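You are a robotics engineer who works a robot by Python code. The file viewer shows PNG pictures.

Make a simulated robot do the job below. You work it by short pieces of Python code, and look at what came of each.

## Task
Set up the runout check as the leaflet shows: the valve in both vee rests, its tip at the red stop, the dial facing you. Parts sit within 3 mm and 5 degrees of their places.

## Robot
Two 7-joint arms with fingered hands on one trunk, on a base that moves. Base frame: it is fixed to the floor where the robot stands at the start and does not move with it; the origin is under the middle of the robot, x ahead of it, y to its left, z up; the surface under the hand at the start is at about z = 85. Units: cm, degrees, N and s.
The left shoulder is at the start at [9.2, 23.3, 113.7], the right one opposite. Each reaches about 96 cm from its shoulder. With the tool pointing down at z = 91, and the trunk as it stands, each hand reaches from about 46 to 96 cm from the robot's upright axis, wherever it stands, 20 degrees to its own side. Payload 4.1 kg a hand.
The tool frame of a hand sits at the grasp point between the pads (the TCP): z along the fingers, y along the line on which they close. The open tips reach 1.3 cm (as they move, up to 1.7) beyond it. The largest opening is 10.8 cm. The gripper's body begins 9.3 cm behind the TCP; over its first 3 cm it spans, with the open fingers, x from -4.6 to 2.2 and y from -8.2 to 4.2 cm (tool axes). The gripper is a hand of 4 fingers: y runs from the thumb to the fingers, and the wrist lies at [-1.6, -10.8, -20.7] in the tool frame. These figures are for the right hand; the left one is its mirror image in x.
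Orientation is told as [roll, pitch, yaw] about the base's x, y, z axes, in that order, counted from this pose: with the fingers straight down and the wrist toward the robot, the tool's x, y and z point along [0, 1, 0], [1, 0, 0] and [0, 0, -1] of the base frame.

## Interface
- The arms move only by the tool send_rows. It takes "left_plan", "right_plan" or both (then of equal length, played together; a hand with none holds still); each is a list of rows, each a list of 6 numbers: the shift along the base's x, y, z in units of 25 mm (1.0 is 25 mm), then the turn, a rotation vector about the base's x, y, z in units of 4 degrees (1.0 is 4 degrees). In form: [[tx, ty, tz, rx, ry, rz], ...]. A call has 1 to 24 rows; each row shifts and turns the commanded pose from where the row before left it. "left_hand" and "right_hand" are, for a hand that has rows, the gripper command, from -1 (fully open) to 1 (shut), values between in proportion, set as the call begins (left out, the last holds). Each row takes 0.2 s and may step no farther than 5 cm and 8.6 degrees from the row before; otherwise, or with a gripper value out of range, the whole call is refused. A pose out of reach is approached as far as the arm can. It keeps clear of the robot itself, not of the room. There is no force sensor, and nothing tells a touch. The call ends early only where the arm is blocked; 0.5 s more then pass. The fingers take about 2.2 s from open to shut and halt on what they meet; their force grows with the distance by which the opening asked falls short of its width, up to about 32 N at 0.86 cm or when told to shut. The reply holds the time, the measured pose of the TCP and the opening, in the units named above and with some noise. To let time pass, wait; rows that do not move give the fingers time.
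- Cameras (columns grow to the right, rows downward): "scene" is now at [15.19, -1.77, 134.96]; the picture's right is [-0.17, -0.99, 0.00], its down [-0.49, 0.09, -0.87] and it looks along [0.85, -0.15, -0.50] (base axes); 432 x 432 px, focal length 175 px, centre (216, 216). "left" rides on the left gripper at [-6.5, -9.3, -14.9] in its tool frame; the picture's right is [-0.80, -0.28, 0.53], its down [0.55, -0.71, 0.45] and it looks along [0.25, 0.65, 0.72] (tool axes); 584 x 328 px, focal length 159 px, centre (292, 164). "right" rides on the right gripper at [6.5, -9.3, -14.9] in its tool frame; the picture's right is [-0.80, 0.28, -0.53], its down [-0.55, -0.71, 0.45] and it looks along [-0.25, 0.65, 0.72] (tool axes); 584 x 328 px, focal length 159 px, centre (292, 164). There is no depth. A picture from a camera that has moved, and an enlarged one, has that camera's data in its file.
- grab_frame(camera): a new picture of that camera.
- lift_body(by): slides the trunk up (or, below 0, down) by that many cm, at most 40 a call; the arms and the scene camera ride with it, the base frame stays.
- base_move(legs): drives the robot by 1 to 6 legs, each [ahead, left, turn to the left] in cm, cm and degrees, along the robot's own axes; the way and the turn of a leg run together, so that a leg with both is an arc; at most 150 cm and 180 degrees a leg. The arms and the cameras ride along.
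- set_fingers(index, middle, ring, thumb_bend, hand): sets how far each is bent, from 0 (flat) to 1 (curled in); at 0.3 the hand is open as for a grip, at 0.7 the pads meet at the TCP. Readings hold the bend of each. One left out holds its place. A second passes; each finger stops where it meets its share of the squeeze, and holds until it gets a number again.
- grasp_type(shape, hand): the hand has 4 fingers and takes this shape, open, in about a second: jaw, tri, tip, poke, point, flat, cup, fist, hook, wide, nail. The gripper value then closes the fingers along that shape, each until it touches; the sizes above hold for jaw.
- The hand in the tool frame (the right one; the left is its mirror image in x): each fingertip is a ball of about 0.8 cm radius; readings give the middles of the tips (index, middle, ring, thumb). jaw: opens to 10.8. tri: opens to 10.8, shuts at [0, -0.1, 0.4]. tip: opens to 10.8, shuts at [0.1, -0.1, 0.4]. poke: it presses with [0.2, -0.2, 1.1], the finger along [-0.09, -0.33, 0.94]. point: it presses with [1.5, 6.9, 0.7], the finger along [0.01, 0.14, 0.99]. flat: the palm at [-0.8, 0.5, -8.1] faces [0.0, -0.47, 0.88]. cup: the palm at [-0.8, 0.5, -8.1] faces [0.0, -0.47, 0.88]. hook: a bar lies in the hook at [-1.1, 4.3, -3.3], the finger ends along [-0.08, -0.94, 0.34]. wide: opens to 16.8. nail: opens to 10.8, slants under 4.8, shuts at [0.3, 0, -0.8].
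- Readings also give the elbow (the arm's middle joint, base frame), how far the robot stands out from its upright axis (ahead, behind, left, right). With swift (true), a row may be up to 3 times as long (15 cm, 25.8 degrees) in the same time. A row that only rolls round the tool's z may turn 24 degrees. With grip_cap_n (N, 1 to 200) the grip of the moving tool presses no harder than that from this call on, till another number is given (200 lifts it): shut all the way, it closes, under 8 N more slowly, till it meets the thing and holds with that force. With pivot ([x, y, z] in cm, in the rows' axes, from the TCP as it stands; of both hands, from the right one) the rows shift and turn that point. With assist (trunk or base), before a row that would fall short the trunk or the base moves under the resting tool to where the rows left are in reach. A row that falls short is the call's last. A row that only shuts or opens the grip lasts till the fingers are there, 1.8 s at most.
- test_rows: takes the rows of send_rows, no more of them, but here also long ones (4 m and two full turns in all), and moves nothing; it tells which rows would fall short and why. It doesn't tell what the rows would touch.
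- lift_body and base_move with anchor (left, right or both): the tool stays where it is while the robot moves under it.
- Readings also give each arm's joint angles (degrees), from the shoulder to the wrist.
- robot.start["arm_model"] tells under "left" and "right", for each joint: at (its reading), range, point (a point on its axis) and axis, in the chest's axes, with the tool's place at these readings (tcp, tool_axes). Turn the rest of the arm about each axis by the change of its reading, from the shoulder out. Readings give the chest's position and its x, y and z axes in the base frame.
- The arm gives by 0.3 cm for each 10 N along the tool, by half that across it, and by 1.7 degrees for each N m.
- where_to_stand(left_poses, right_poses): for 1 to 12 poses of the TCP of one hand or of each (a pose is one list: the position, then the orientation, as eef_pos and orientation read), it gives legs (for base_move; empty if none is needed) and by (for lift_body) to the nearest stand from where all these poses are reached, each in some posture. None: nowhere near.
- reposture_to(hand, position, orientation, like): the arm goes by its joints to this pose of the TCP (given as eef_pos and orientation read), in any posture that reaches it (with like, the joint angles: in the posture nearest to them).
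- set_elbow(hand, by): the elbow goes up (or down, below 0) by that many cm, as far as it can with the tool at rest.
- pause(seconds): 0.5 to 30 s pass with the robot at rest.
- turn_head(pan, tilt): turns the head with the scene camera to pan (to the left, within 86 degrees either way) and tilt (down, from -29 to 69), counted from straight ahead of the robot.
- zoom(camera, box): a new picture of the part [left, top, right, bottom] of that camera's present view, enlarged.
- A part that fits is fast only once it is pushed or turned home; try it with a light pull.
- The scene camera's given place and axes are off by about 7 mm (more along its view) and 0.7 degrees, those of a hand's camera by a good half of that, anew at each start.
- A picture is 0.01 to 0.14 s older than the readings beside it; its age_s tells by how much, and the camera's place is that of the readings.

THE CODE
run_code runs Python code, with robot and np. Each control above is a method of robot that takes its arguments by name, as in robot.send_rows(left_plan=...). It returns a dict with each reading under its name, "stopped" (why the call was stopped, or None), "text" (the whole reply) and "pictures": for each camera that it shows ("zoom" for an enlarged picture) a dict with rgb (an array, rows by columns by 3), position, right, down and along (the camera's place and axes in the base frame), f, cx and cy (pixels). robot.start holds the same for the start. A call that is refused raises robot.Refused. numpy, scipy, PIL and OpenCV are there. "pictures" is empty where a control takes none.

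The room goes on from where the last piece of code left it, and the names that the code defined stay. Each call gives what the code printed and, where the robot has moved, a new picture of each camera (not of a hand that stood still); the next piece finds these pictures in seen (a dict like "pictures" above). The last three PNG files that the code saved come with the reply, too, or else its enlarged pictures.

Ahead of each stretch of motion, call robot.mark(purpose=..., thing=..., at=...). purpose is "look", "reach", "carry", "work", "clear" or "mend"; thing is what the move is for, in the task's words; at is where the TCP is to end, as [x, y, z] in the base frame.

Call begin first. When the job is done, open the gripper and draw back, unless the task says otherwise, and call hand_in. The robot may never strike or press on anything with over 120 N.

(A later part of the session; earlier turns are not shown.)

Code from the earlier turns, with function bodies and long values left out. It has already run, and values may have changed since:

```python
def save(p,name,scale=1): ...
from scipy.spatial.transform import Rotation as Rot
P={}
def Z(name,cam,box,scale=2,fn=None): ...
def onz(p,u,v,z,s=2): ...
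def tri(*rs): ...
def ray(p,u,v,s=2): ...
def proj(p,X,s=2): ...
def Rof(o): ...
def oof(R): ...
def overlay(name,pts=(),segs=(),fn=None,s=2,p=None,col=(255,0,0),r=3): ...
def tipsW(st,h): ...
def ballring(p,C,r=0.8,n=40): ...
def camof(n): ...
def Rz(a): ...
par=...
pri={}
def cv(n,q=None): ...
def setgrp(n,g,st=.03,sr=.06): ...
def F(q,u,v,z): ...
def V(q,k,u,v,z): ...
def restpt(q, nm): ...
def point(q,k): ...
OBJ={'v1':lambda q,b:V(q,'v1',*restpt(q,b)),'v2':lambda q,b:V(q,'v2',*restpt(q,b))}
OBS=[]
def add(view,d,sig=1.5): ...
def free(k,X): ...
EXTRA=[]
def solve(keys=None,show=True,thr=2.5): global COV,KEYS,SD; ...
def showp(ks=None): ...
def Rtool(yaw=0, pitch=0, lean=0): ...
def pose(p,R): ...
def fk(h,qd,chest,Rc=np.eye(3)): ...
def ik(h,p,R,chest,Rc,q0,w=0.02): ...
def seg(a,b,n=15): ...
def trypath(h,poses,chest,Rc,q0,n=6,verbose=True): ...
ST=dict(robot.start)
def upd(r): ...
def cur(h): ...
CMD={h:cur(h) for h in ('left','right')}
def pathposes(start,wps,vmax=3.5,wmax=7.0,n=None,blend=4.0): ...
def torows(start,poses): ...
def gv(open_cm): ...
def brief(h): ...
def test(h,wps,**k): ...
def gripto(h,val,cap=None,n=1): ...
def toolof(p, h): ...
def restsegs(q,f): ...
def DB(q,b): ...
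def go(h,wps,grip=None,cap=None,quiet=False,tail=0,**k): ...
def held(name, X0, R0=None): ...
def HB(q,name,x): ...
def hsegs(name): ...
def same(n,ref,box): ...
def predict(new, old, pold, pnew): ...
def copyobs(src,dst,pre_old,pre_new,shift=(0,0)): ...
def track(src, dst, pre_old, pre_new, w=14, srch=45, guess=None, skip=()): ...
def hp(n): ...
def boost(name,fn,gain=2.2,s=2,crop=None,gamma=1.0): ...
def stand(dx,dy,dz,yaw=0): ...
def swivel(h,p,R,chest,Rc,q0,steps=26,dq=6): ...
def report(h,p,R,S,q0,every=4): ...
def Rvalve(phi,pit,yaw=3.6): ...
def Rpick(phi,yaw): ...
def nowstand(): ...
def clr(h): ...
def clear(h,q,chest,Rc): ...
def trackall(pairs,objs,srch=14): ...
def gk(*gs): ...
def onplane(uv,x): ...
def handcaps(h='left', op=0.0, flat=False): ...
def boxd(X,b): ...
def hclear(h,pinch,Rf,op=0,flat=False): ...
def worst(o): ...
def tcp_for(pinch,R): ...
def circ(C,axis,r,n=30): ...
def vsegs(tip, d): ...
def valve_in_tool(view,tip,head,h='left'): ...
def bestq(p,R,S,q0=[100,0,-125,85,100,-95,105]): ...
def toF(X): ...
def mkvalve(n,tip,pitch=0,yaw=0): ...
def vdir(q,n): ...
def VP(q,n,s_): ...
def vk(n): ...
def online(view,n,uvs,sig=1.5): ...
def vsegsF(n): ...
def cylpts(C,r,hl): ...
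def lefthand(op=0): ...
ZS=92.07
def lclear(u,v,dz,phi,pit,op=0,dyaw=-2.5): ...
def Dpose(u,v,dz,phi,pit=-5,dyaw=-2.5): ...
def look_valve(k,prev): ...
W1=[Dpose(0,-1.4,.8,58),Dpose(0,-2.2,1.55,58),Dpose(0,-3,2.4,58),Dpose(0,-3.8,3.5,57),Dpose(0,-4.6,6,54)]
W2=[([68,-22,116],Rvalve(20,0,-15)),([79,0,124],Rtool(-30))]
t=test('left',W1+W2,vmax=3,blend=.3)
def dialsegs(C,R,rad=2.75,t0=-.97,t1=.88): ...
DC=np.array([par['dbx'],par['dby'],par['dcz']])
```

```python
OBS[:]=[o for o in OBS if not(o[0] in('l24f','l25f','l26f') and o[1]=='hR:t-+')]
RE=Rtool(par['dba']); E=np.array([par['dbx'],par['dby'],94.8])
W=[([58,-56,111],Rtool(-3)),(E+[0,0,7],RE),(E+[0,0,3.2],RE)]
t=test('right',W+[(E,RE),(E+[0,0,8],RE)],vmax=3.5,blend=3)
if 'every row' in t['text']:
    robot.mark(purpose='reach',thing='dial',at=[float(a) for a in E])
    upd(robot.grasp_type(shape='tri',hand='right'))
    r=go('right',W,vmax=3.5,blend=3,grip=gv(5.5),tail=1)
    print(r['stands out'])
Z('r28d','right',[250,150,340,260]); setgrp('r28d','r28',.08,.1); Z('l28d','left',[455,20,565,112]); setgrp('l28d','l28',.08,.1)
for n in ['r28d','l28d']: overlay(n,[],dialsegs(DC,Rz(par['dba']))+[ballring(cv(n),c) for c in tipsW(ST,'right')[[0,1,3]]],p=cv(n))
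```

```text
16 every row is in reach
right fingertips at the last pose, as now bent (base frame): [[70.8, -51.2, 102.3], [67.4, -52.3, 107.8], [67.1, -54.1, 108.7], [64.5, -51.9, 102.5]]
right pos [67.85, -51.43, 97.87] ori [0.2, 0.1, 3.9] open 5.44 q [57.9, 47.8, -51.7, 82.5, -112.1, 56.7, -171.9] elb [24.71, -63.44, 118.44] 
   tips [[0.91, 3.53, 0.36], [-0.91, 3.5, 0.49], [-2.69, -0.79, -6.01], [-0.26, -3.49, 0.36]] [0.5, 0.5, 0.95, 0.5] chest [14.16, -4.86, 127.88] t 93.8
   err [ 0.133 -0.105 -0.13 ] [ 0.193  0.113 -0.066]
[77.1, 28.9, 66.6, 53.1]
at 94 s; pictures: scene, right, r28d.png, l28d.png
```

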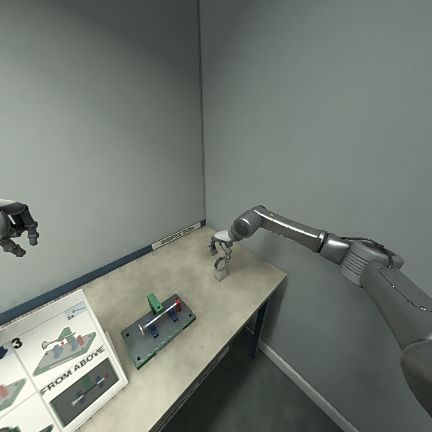

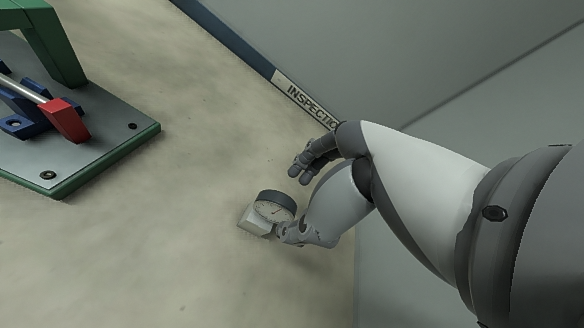

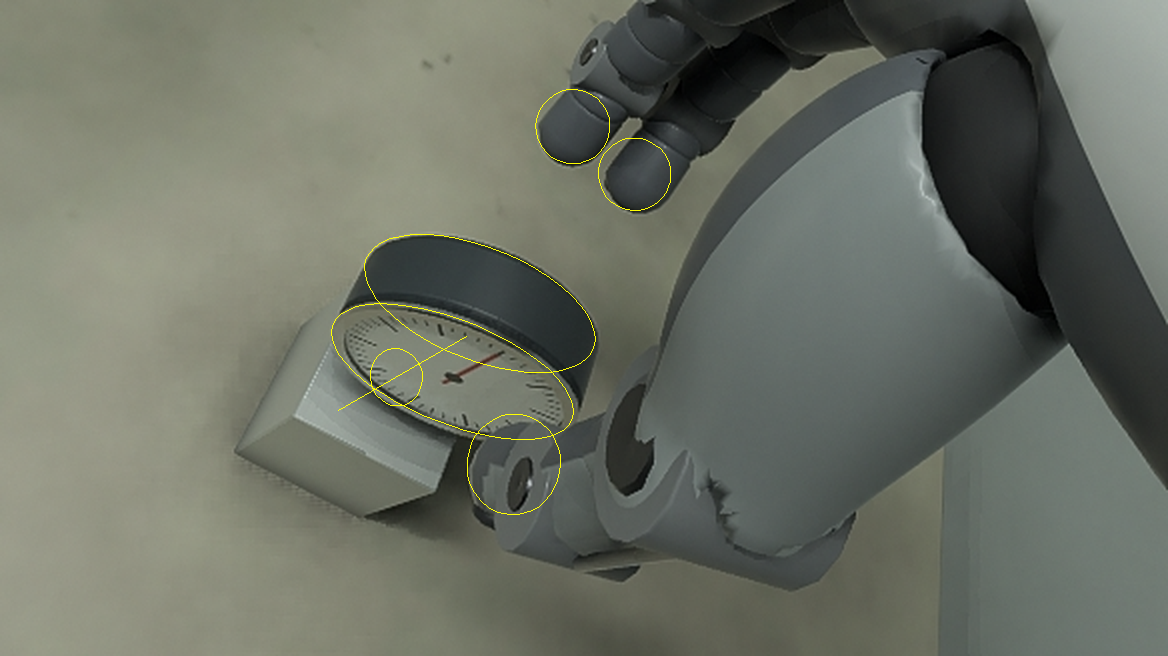

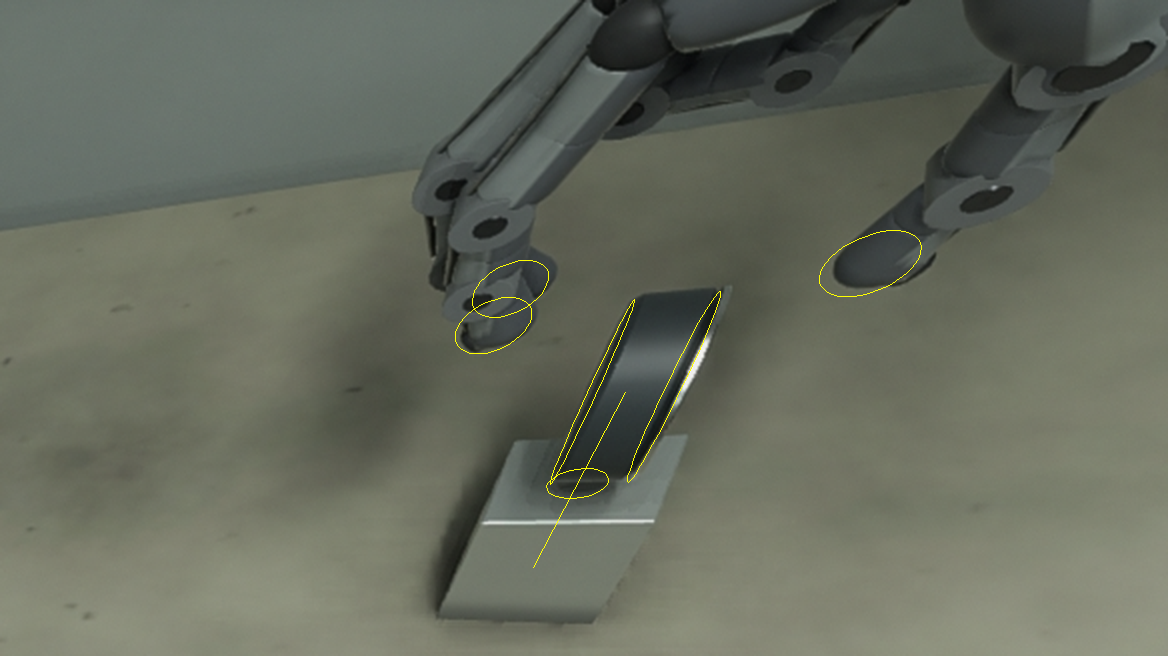

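```python
upd(robot.set_elbow(hand='right',by=12)); brief('right')
r=go('right',[(E+[-.12,.08,.05],RE)],vmax=1.4,grip=gv(3.6),tail=1)
r=gripto('right',1)
Z('r29d','right',[250,150,340,260]); setgrp('r29d','r29',.08,.1); Z('l29d','left',[455,20,565,112]); setgrp('l29d','l29',.08,.1)
for n in ['r29d','l29d']: overlay(n,[],dialsegs(DC,Rz(par['dba'])),p=cv(n))
```

```text
right pos [67.85, -51.48, 97.91] ori [0.1, 0.1, 3.9] open 5.44 q [79.2, 53.7, -88.5, 82.0, -95.0, 35.5, -164.9] elb [27.09, -64.15, 129.98] 
   tips [[0.91, 3.53, 0.36], [-0.91, 3.5, 0.49], [-2.69, -0.79, -6.01], [-0.26, -3.49, 0.36]] [0.5, 0.5, 0.95, 0.5] chest [14.28, -5.0, 127.99] t 95.2
right pos [67.54, -51.33, 94.67] ori [0.1, 0.2, 4.0] open 3.68 q [76.8, 52.1, -89.0, 80.7, -97.2, 33.3, -164.2] elb [27.74, -63.59, 128.04] 
   tips [[0.9, 2.45, 0.36], [-0.96, 2.53, 0.35], [-2.72, -0.74, -6.01], [-0.2, -2.59, 0.21]] [0.57, 0.57, 0.95, 0.56] chest [14.28, -5.0, 127.98] t 96.5
   err [-0.057 -0.085 -0.18 ] [0.086 0.206 0.034]
right pos [67.7, -51.42, 94.8] ori [0.0, 0.2, 3.9] open 0.94 q [76.8, 52.2, -89.0, 80.7, -97.4, 33.3, -164.1] elb [27.33, -63.7, 128.1] 
   tips [[1.61, 0.79, 0.33], [-0.48, 1.32, 0.23], [-2.76, -0.71, -6.51], [-0.01, -1.66, 0.29]] [0.68, 0.66, 0.98, 0.62] chest [14.33, -5.03, 127.98] t 98.4
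at 98 s; pictures: scene, right, r29d.png, l29d.png
```

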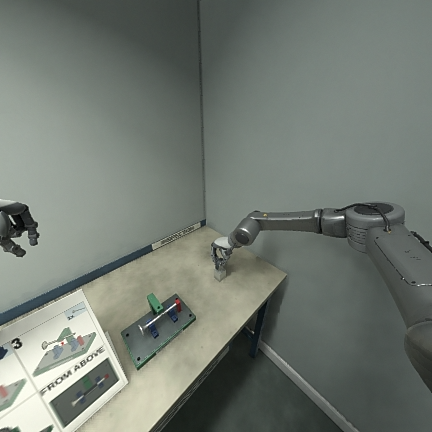

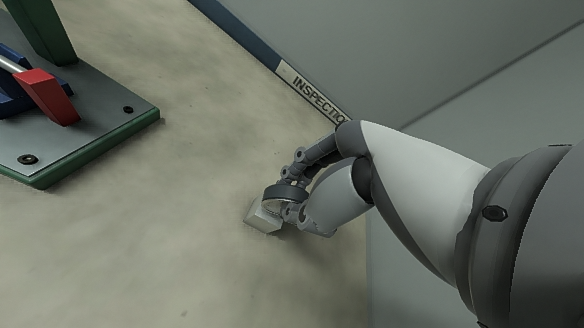

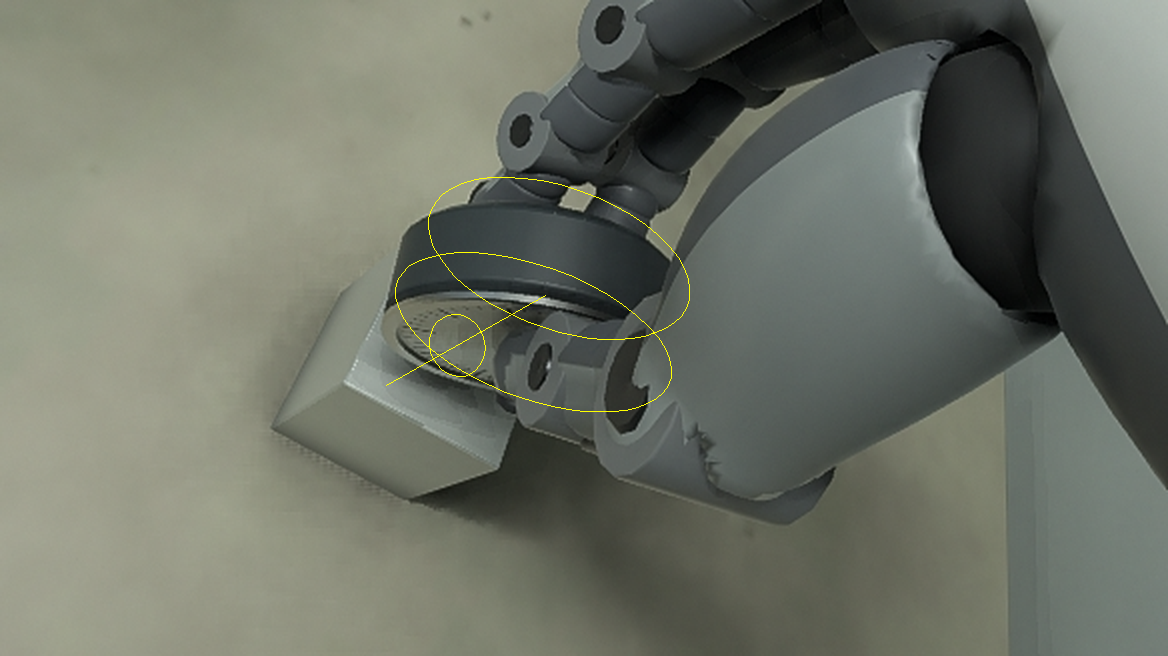

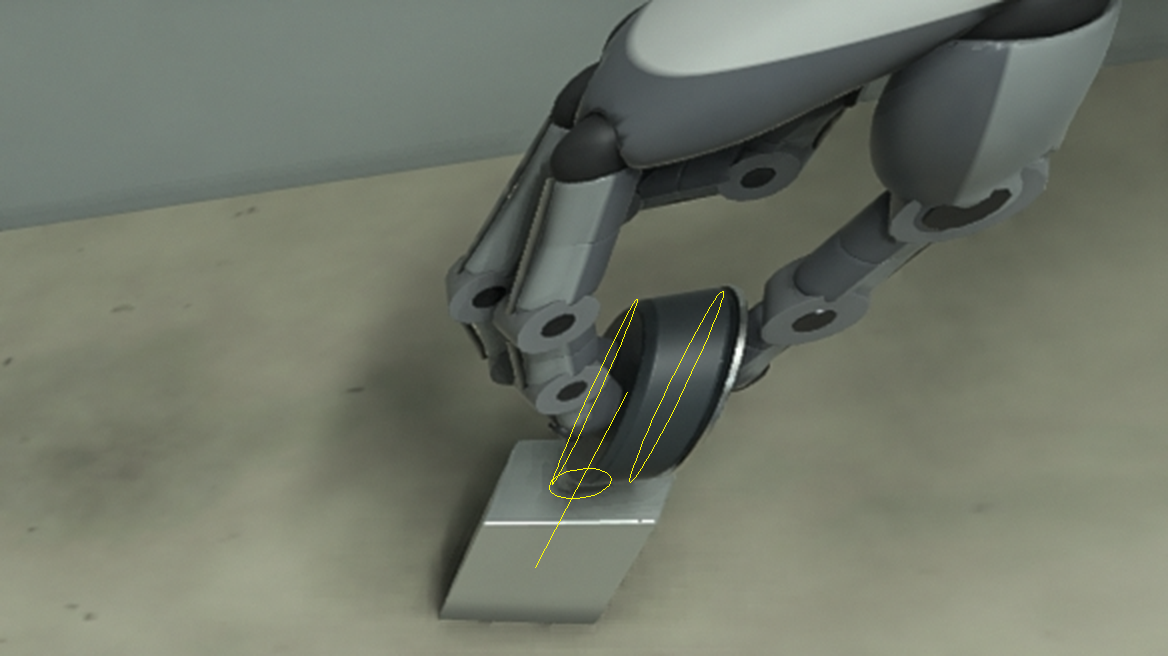

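```python
Z('r29e','right',[250,170,330,225]); setgrp('r29e','r29'); boost('r29e','a.png',1.6,gamma=.85)
Z('l29e','left',[475,50,545,105]); setgrp('l29e','l29'); boost('l29e','b.png',1.6,gamma=.85)
Z('s29e','scene',[202,246,238,282]); setgrp('s29e','s29',.08,.1); boost('s29e','c.png',1.6,gamma=.85)
```

```text
at 98 s; pictures: b.png, s29e.png, c.png
```

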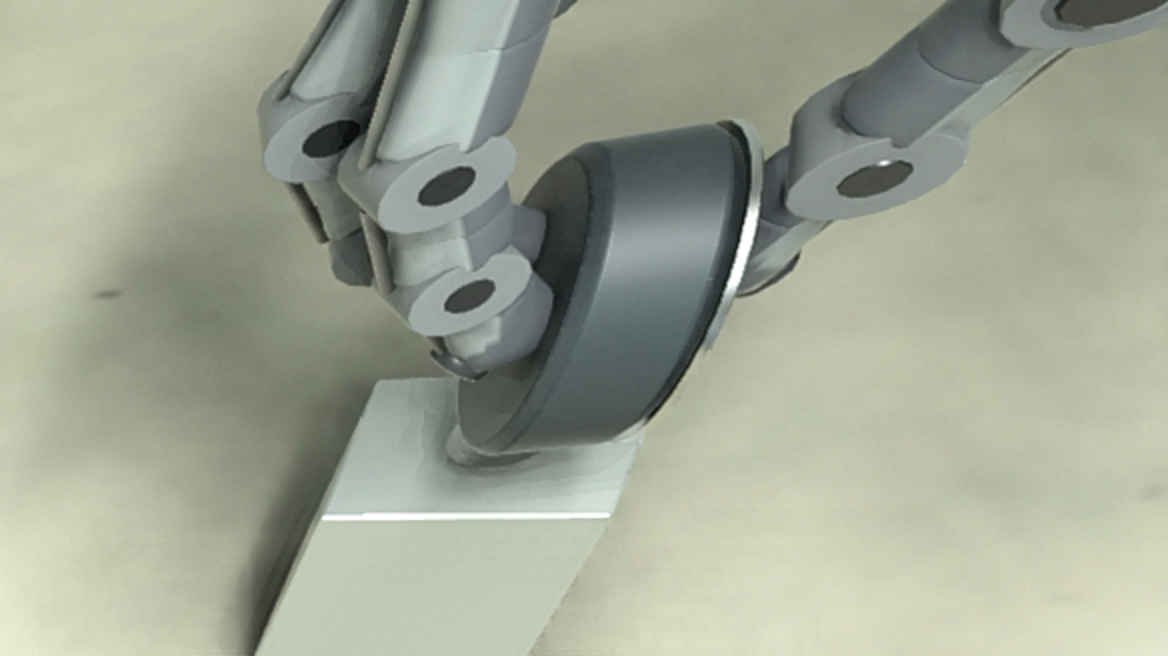

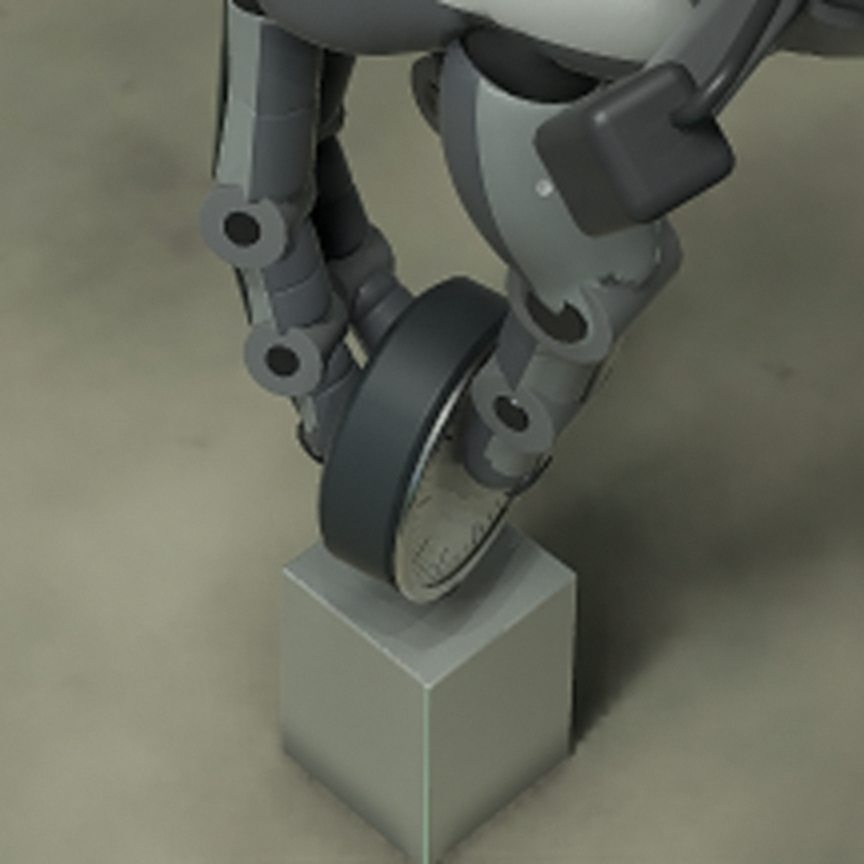

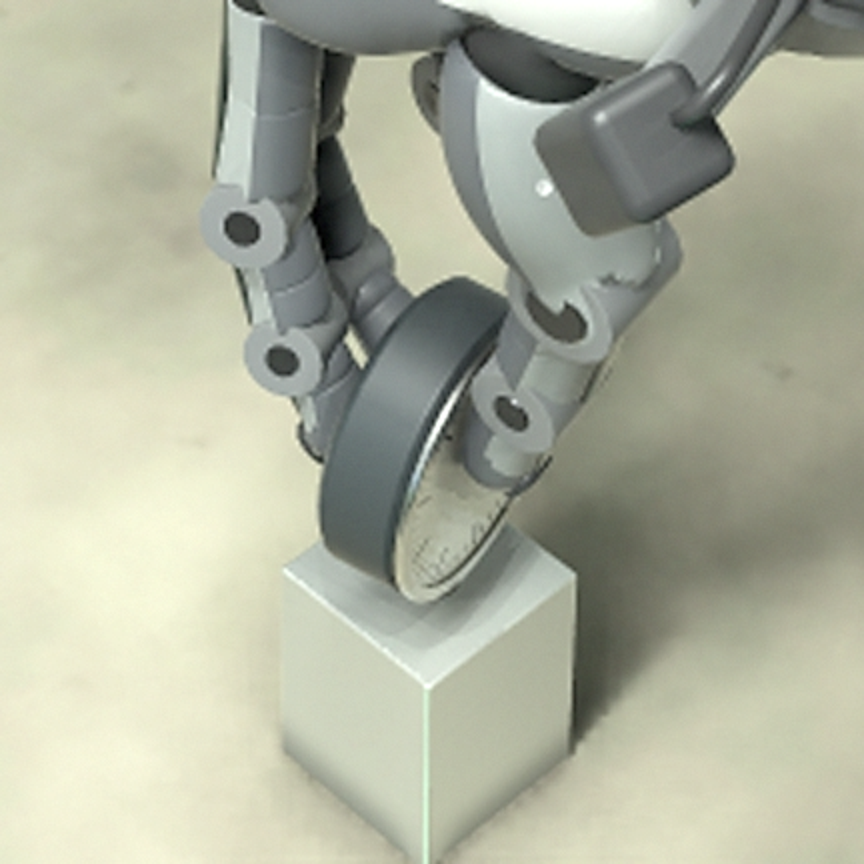

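```python
from scipy.spatial import ConvexHull
from scipy.ndimage import map_coordinates, gaussian_filter
par.update(dR=2.76,dRb=2.8,du0=-1.0,du1=.75,du2=.92,dR2=2.58)
for k,sg in dict(dR=.05,dRb=.05,du0=.06,du1=.06,du2=.06,dR2=.06).items(): pri[k]=(par[k],sg)
TT=np.linspace(0,2*np.pi,72,endpoint=False)
def dialpts(q):
    return np.concatenate([np.c_[np.full(72,u),r_*np.cos(TT),r_*np.sin(TT)] for u,r_ in[(q['du0'],q['dRb']),(q['du0']+.12,q['dRb']),(-.7,q['dR']),(q['du1'],q['dR']),(q['du2'],q['dR2'])]])
def mkdial(n,C,rv):
    for a,x in zip('xyz',C): par[n+a]=float(x)
    for i in range(3): par[f'{n}r{i}']=float(rv[i])
    OBJ[n]=lambda q,b,n=n:DW(q,n,{'c':[q['dfu'],0,0],'tip':[0,0,-q['dtip']],'step':[0,0,-q['dstep']]}[b])
def DR(q,n): return Rot.from_euler('xyz',[q[f'{n}r{i}'] for i in range(3)],degrees=True).as_matrix()
def DW(q,n,x): return np.array([q[n+a] for a in 'xyz'])+np.array(x,float)@DR(q,n).T
def dk(n): return [n+a for a in 'xyz']+[f'{n}r{i}' for i in range(3)]
def hullsd(c,X,uvs):
    eq=ConvexHull(proj(c,X)).equations; d=uvs@eq[:,:2].T+eq[:,2]; i=d.argmax(1); return d.max(1),eq[i,:2]
def snap(view,uvs,nrm,w=5):
    a=gaussian_filter(np.asarray(P[view]['rgb']).astype(float),(.7,.7,0)); out=[]
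    for uv,n in zip(uvs,nrm):
        s_=np.arange(-w,w+.01,.25); t=np.array([-n[1],n[0]]); g=0
        for o in(-3,0,3):
            pp=(uv+o*t+s_[:,None]*n)/2-.5; v=np.stack([map_coordinates(a[...,k],[pp[:,1],pp[:,0]],order=3,prefilter=False,mode='nearest') for k in range(3)],1); g=g+np.gradient(v,axis=0)
        out.append(uv+s_[np.linalg.norm(g,axis=1).argmax()]*n)
    return np.array(out)
SIL={}
def sil(view,n,uvs,sig=2): SIL[(view,n)]=[np.array(uvs,float),sig]
def silres(q,C): return np.concatenate([hullsd(C.get(v) or cv(v,q),DW(q,n,dialpts(q)),uv)[0]/sg for (v,n),(uv,sg) in SIL.items()])
def snapall(n_):
    for (v,n),e in SIL.items():
        if n==n_: e[0]=snap(v,e[0],hullsd(cv(v),DW(par,n,dialpts(par)),e[0])[1],4)
EXTRA.append(silres)
par.update(dtip=7.9,dstep=6)
mkdial('d0',DC,[0,0,4]); mkdial('d29',DC+[-.25,0,0],[0,-2,18])
sil('r27d','d0',[(433,225),(445,272),(490,322),(540,349),(610,366),(670,360),(700,325),(719,265),(700,212),(650,163),(590,132),(530,126),(485,137),(460,170)])
sil('l27d','d0',[(700,74),(750,69),(805,66),(790,125),(760,185),(720,265),(680,330),(600,369),(560,369),(545,310),(580,230),(620,143),(648,93)])
sil('r2_dial','d0',[(497,260),(515,190),(570,120),(640,76),(700,72),(740,105),(778,160),(772,230),(720,305),(650,362),(590,379),(560,372),(520,320)])
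add('r27d',{'d0:c':(570,274)},2); add('r2_dial',{'d0:c':(663,267)},2); add('r1_dial',{'d0:c':(717,255)},2); add('s_dial',{'d0:c':(485,344)},2)
sil('l29e','d29',[(585,143),(650,133),(700,125),(735,119),(762,160),(700,365),(655,418),(600,442),(520,452),(485,455),(460,420),(527,197),(555,163)],3)
sil('s29e','d29',[(455,277),(420,298),(385,335),(322,480),(319,520),(330,558),(380,583),(425,603),(470,570),(500,530),(490,288)],3)
sil('r29d','d29',[(400,240),(440,213),(660,254),(390,290),(383,315),(400,350),(440,372)],2)
add('l29e',{'db:t++':(321,519),'db:t-+':(610,516),'db:t+-':(375,379)},3); add('s29e',{'db:t++':(283,570),'db:t-+':(428,686),'db:t--':(577,573),'db:b++':(281,749),'db:b--':(574,752)},3)
add('r29d',{'db:b-+':(271,428),'db:b--':(409,499),'db:t-+':(344,383),'db:t--':(499,469)},2)
pri['d0r0']=(0,.2); pri['d0r1']=(0,.2); pri['d29r0']=(0,1)
ks=dk('d0')+dk('d29')+['dR','dRb','du0','du1','du2','dR2','dfu']+gk('l29','s29','r29')
solve(ks,show=False); snapall('d0'); snapall('d29'); solve(ks,show=False); showp(ks[:19]); print(np.round(silres(par,{}),1))
def dsegs(n):
    X=DW(par,n,dialpts(par)).reshape(5,72,3); return [X[0],X[3],X[4],[DW(par,n,[0,0,0]),DW(par,n,[0,0,-par['dtip']])]]
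overlay('r29e',[],dsegs('d29'),p=cv('r29e'),fn='a.png'); overlay('l29e',[],dsegs('d29'),p=cv('l29e'),fn='b.png')
```

```text
d0x=67.69(0.03) d0y=-51.32(0.01) d0z=93.82(0.01) d0r0=0.00(0.20) d0r1=-0.04(0.17) d0r2=3.70(0.36) d29x=67.43(0.04) d29y=-51.20(0.04) d29z=93.85(0.04) d29r0=0.10(1.00) d29r1=-3.32(0.47) d29r2=15.81(0.61) dR=2.79(0.02) dRb=2.79(0.01) du0=-0.99(0.03) du1=0.70(0.04) du2=0.90(0.03) dR2=2.58(0.04) dfu=-0.93(0.03)
[ 0.2  0.3  0.2  0.8  0.6  0.6  0.5  0.  -0.1 -0.3 -0.2 -0.4 -0.5 -0.1  0.1 -0.1  0.6  1.  -0.   1.  -3.4  0.8  0.6 -1.9  0.6  0.5  0.4  0.1  0.1  0.5  0.7  0.3  0.4
 -0.1  0.3 -1.9  0.2 -0.4 -0.1 -0.5 -0.1 -0.2 -0.1 -1.1  0.2  0.3 -1.4 -0.6  0.5  0.1 -1.5 -0.   0.1  0.2  0.4  0.4 -0.2 -0.2  0.3 -0.7  0.6  0.9 -0.7 -0.6  0.5 -0.8
 -0.3 -0.   0.1 -2.1 -0.3]
at 98 s; pictures: a.png, b.png
```

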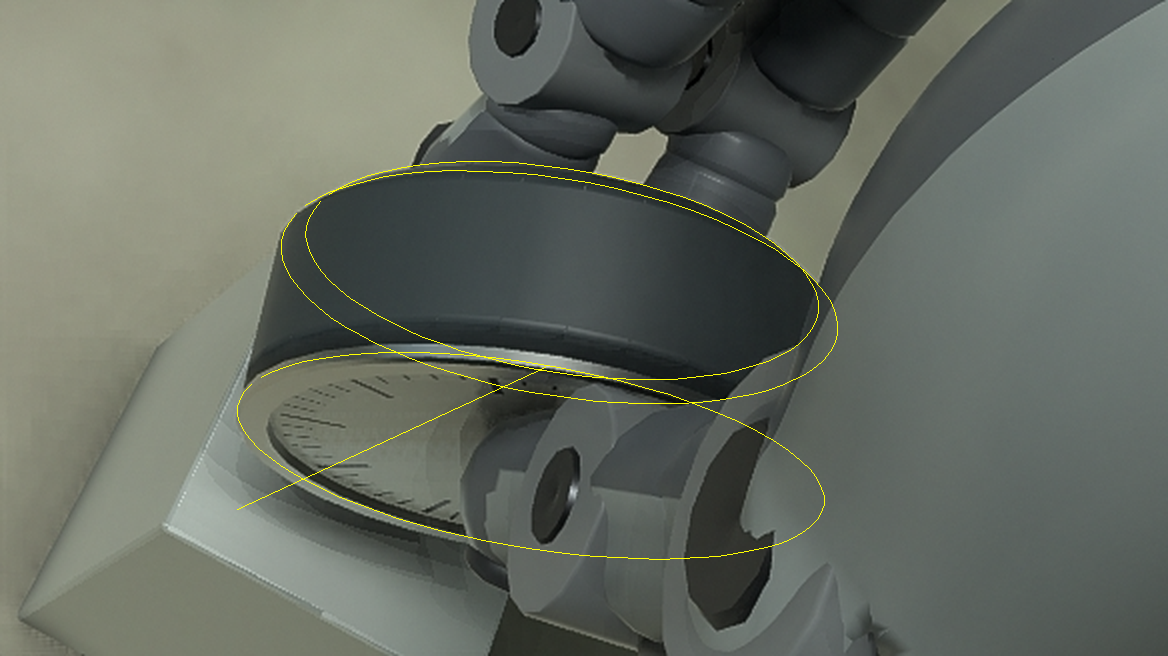

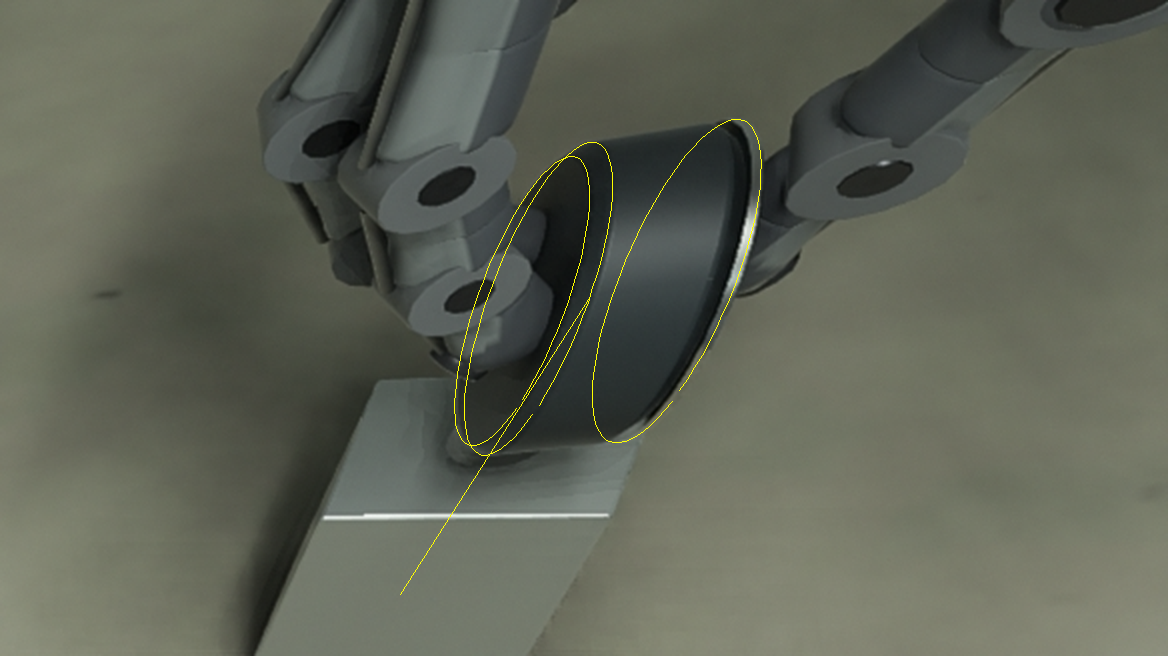

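```python
robot.mark(purpose='carry',thing='dial',at=[float(a) for a in F(par,0,0,101.3)])
p0,R0_=CMD['right']
Dl=Rz(par['d29r2'])@DR(par,'d29').T
c29=DW(par,'d29',[0,0,0]); c0=DW(par,'d0',[0,0,0])
p1=c0+Dl@(p0-c29); p1[2]=p0[2]; R1=Dl@R0_; print(p1,oof(R1))
W=[(p1+[0,0,.3],R1),(p1+[0,0,5.6],R1)]
a=pathposes(CMD['right'],W[:1],n=2); b=pathposes(a[-1],W[1:],vmax=.8)
r=upd(robot.send_rows(right_plan=torows(CMD['right'],a+b))); CMD['right']=b[-1]; brief('right')
Z('r30e','right',[240,170,330,250]); setgrp('r30e','r30',.08,.1); Z('l30e','left',[475,35,565,110]); setgrp('l30e','l30',.08,.1); Z('s30e','scene',[196,238,242,284]); setgrp('s30e','s30',.08,.1)
```

```text
[ 67.911 -51.353  94.85 ] [-0.78   3.224  3.941]
right pos [67.99, -51.52, 100.41] ori [-0.8, 3.6, 3.8] open 0.88 q [81.7, 53.1, -87.5, 80.8, -92.1, 41.6, -166.8] elb [27.84, -63.72, 131.51] 
   tips [[1.18, 0.97, 0.42], [-0.65, 1.13, 0.26], [-2.68, -0.43, -7.06], [-0.01, -1.66, 0.29]] [0.68, 0.67, 1.0, 0.62] chest [14.31, -5.02, 127.98] t 100.9
at 101 s; pictures: scene, right, r30e.png, l30e.png, s30e.png
```

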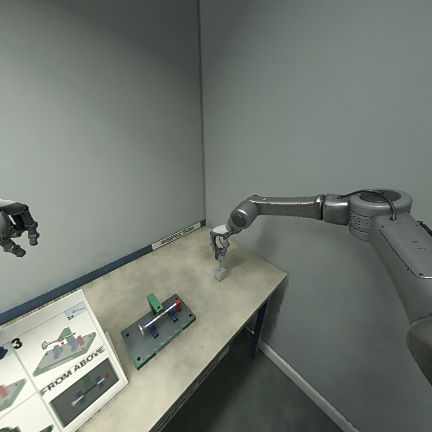

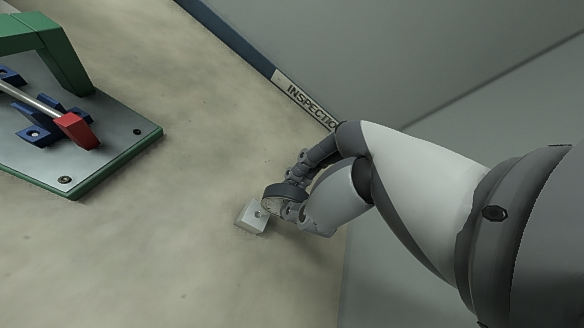

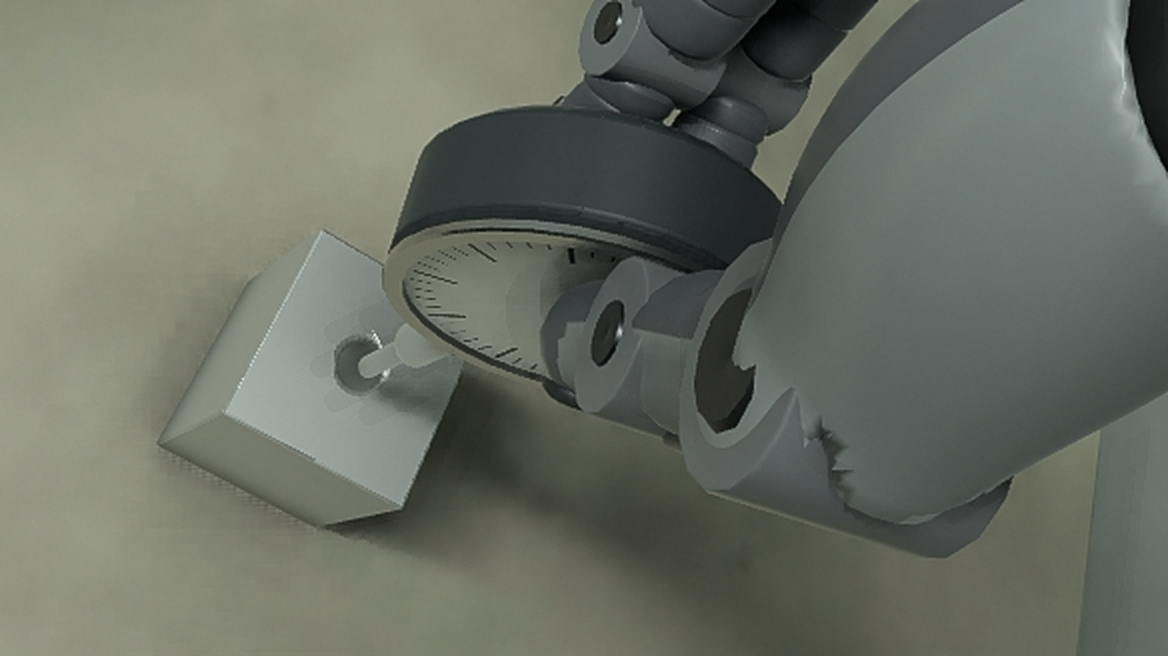

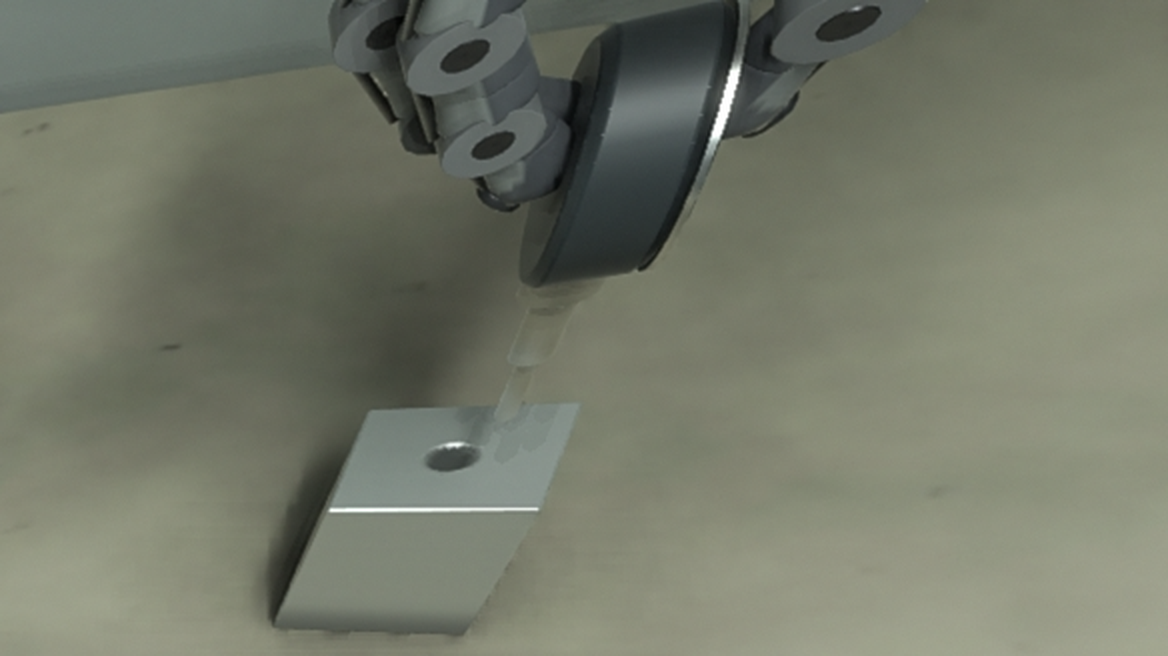

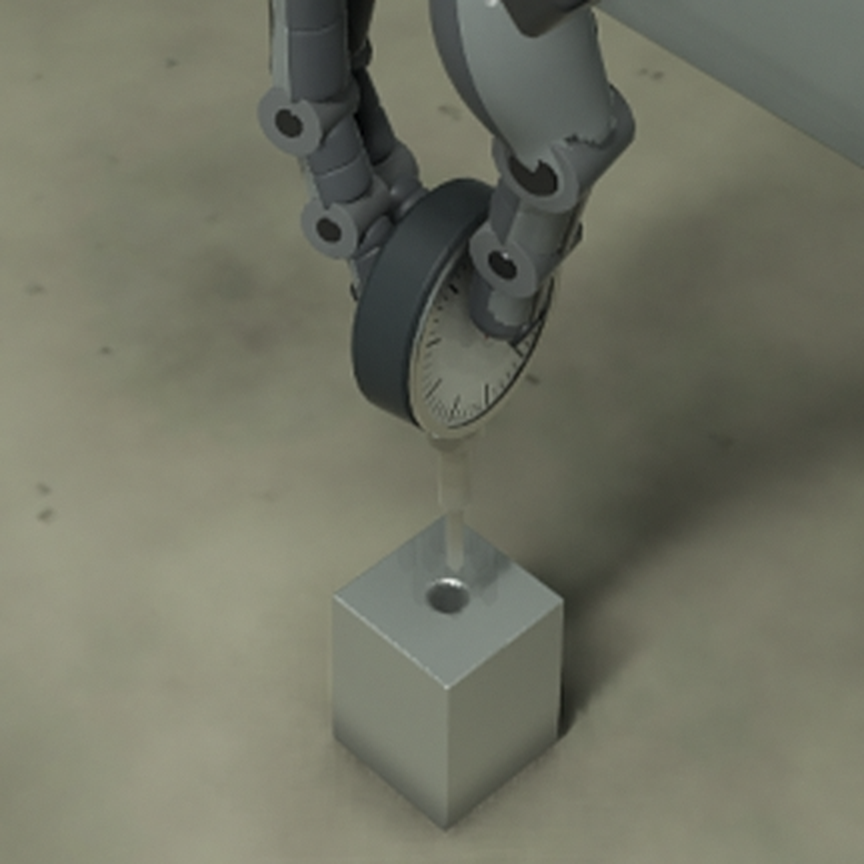

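```python
mkdial('d30',DC+[0,0,5.6],[0,0,9])
sil('r30e','d30',[(425,150),(460,124),(520,108),(560,106),(770,193),(402,210),(384,265),(392,305),(430,343),(490,366)],2)
sil('l30e','d30',[(605,28),(650,16),(700,4),(748,20),(700,190),(665,245),(600,277),(540,287),(520,260),(527,205),(580,65)],3)
sil('s30e','d30',[(465,179),(430,190),(378,260),(357,310),(353,360),(368,403),(400,421),(490,414),(525,372)],3)
add('r30e',{'d30:tip':(366,368),'d30:step':(417,344),'db:t++':(323,229),'db:t-+':(224,413),'db:t--':(402,508),'db:b-+':(157,443)},2.5)
add('l30e',{'d30:tip':(506,417),'d30:step':(530,359),'db:t++':(329,511),'db:t-+':(539,509),'db:t--':(580,403),'db:t+-':(369,410)},3)
add('s30e',{'d30:tip':(454,566),'d30:step':(453,499),'db:t++':(333,597),'db:t-+':(448,688),'db:t--':(564,599),'db:b-+':(446,829)},3)
ks=dk('d30')+['dtip','dstep']+gk('l30','s30','r30')
solve(ks,show=False); snapall('d30'); solve(ks,show=False); showp(ks[:8]); print(np.round(silres(par,{})[-30:],1))
overlay('r30e',[],dsegs('d30'),p=cv('r30e'),fn='a.png'); overlay('l30e',[],dsegs('d30'),p=cv('l30e'),fn='b.png')
def toolfor(n,Cnew,Rnew,tool):
    D=Rnew@DR(par,n).T; return np.array(Cnew)+D@(tool[0]-DW(par,n,[0,0,0])),D@tool[1]
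fy=par['fyaw']; ZC=par['zarm']+3.83
hov=toolfor('d30',F(par,0,0,par['zarm']+par['dtip']+.9),Rz(fy),cur('right')); print(hov[0],oof(hov[1]),ZC)
p0,R0_=CMD['right']
W=[(p0+[-.5,2,6.5],R0_),(hov[0]+[0,-4,2.5],hov[1]),hov]
t=test('right',W+[(hov[0]+[0,0,-5.2],hov[1])],vmax=3,blend=2)
```

```text
d30x=67.61(0.03) d30y=-51.23(0.03) d30z=99.44(0.05) d30r0=2.21(0.40) d30r1=2.96(0.23) d30r2=11.82(0.55) dtip=7.75(0.08) dstep=5.74(0.07)
[-0.3  0.3 -0.  -0.5  0.3 -0.2  0.2  0.3  1.3 -1.6 -0.2 -0.3 -0.5 -0.1  0.5 -2.4 -0.3 -0.3 -0.2 -0.4 -0.4 -0.6 -0.3 -0.2 -0.3 -0.  -0.1 -0.  -1.3 -0.9]
[ 64.109 -21.736 106.177] [-2.573  0.359 -4.422] 100.36321815521748
15 every row is in reach
right fingertips at the last pose, as now bent (base frame): [[65.2, -20.7, 100.4], [65.3, -22.6, 100.6], [63.5, -24.1, 108.1], [62.5, -21.7, 100.6]]
at 101 s; pictures: scene, a.png, b.png
```

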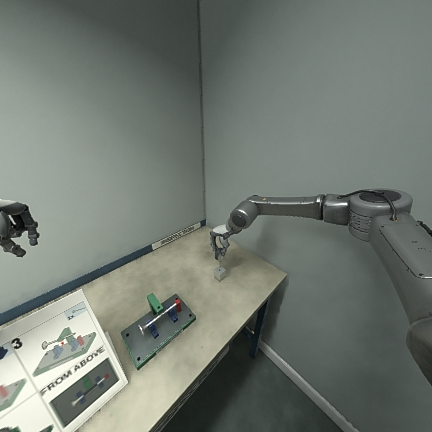

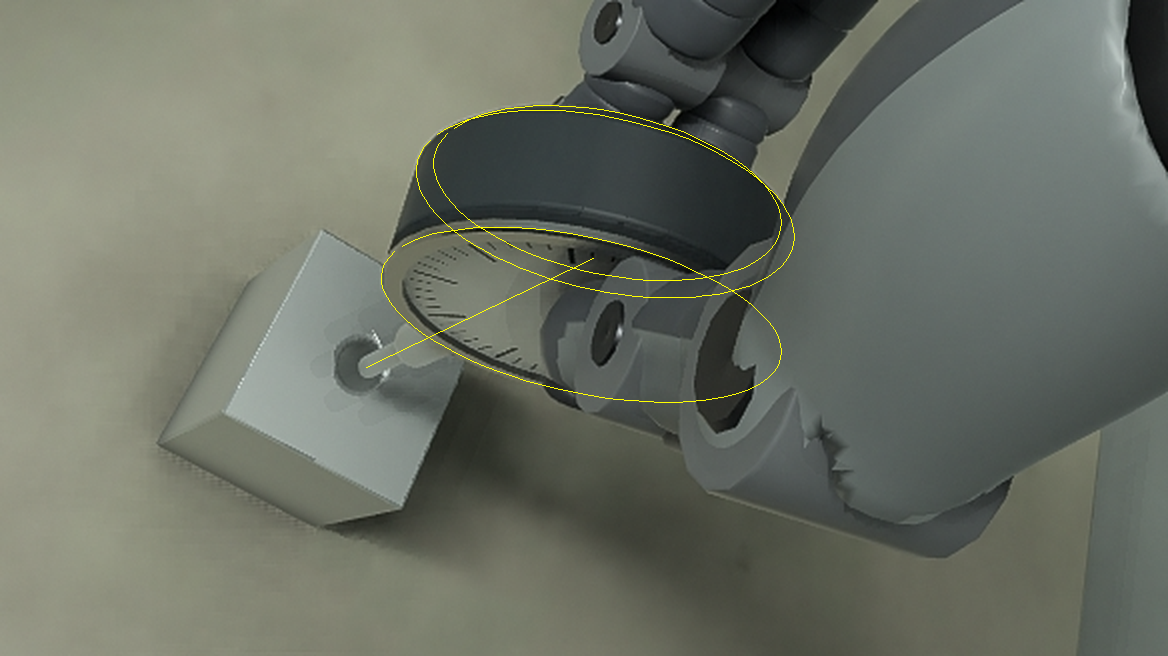

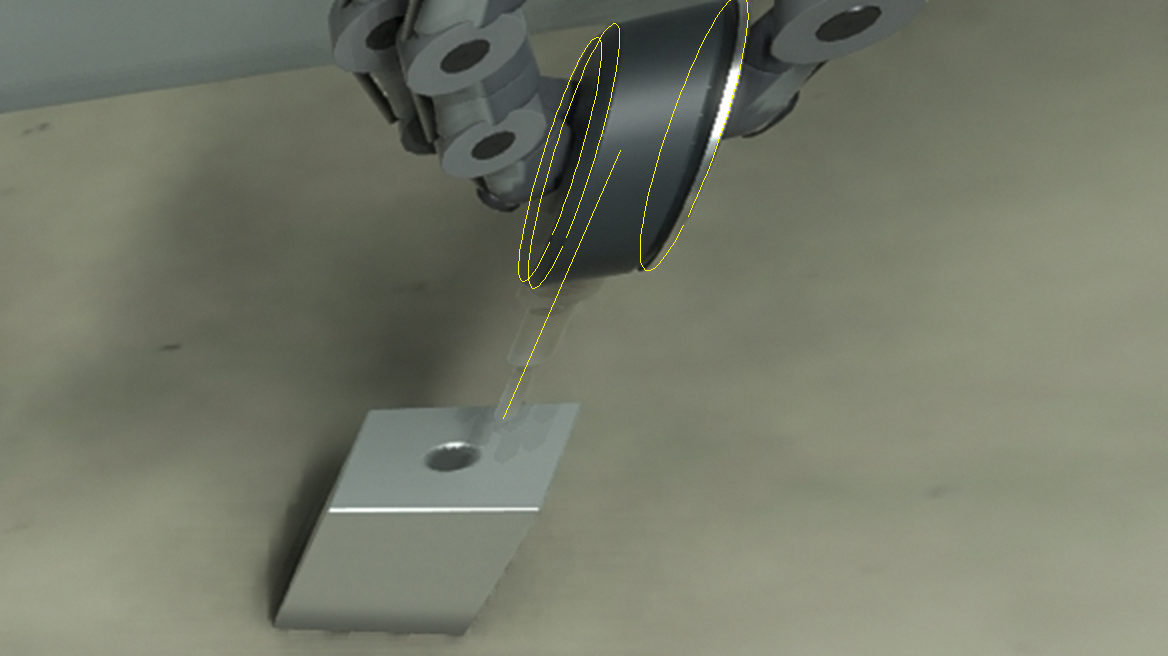

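```python
r=go('right',W,vmax=3,blend=2.5,tail=1)
Z('r31e','right',[235,165,335,255]); setgrp('r31e','r31',.1,.15); Z('l31e','left',[445,115,545,205]); setgrp('l31e','l31',.08,.1); Z('s31e','scene',[128,266,192,330]); setgrp('s31e','s31',.08,.1)
```

```text
right pos [64.0, -21.76, 105.97] ori [-2.6, 0.3, -4.4] open 0.91 q [100.7, 29.3, -86.9, 105.8, -118.1, 67.4, -99.4] elb [40.99, -50.16, 138.79] 
   tips [[0.9, 1.09, 0.35], [-0.89, 1.08, 0.34], [-2.68, -0.43, -7.06], [0.05, -1.74, 0.19]] [0.67, 0.68, 1.0, 0.62] chest [14.26, -4.83, 128.0] t 104.2
   err [-0.109 -0.024 -0.207] [-0.032 -0.056  0.022]
at 104 s; pictures: scene, right, r31e.png, l31e.png, s31e.png
```

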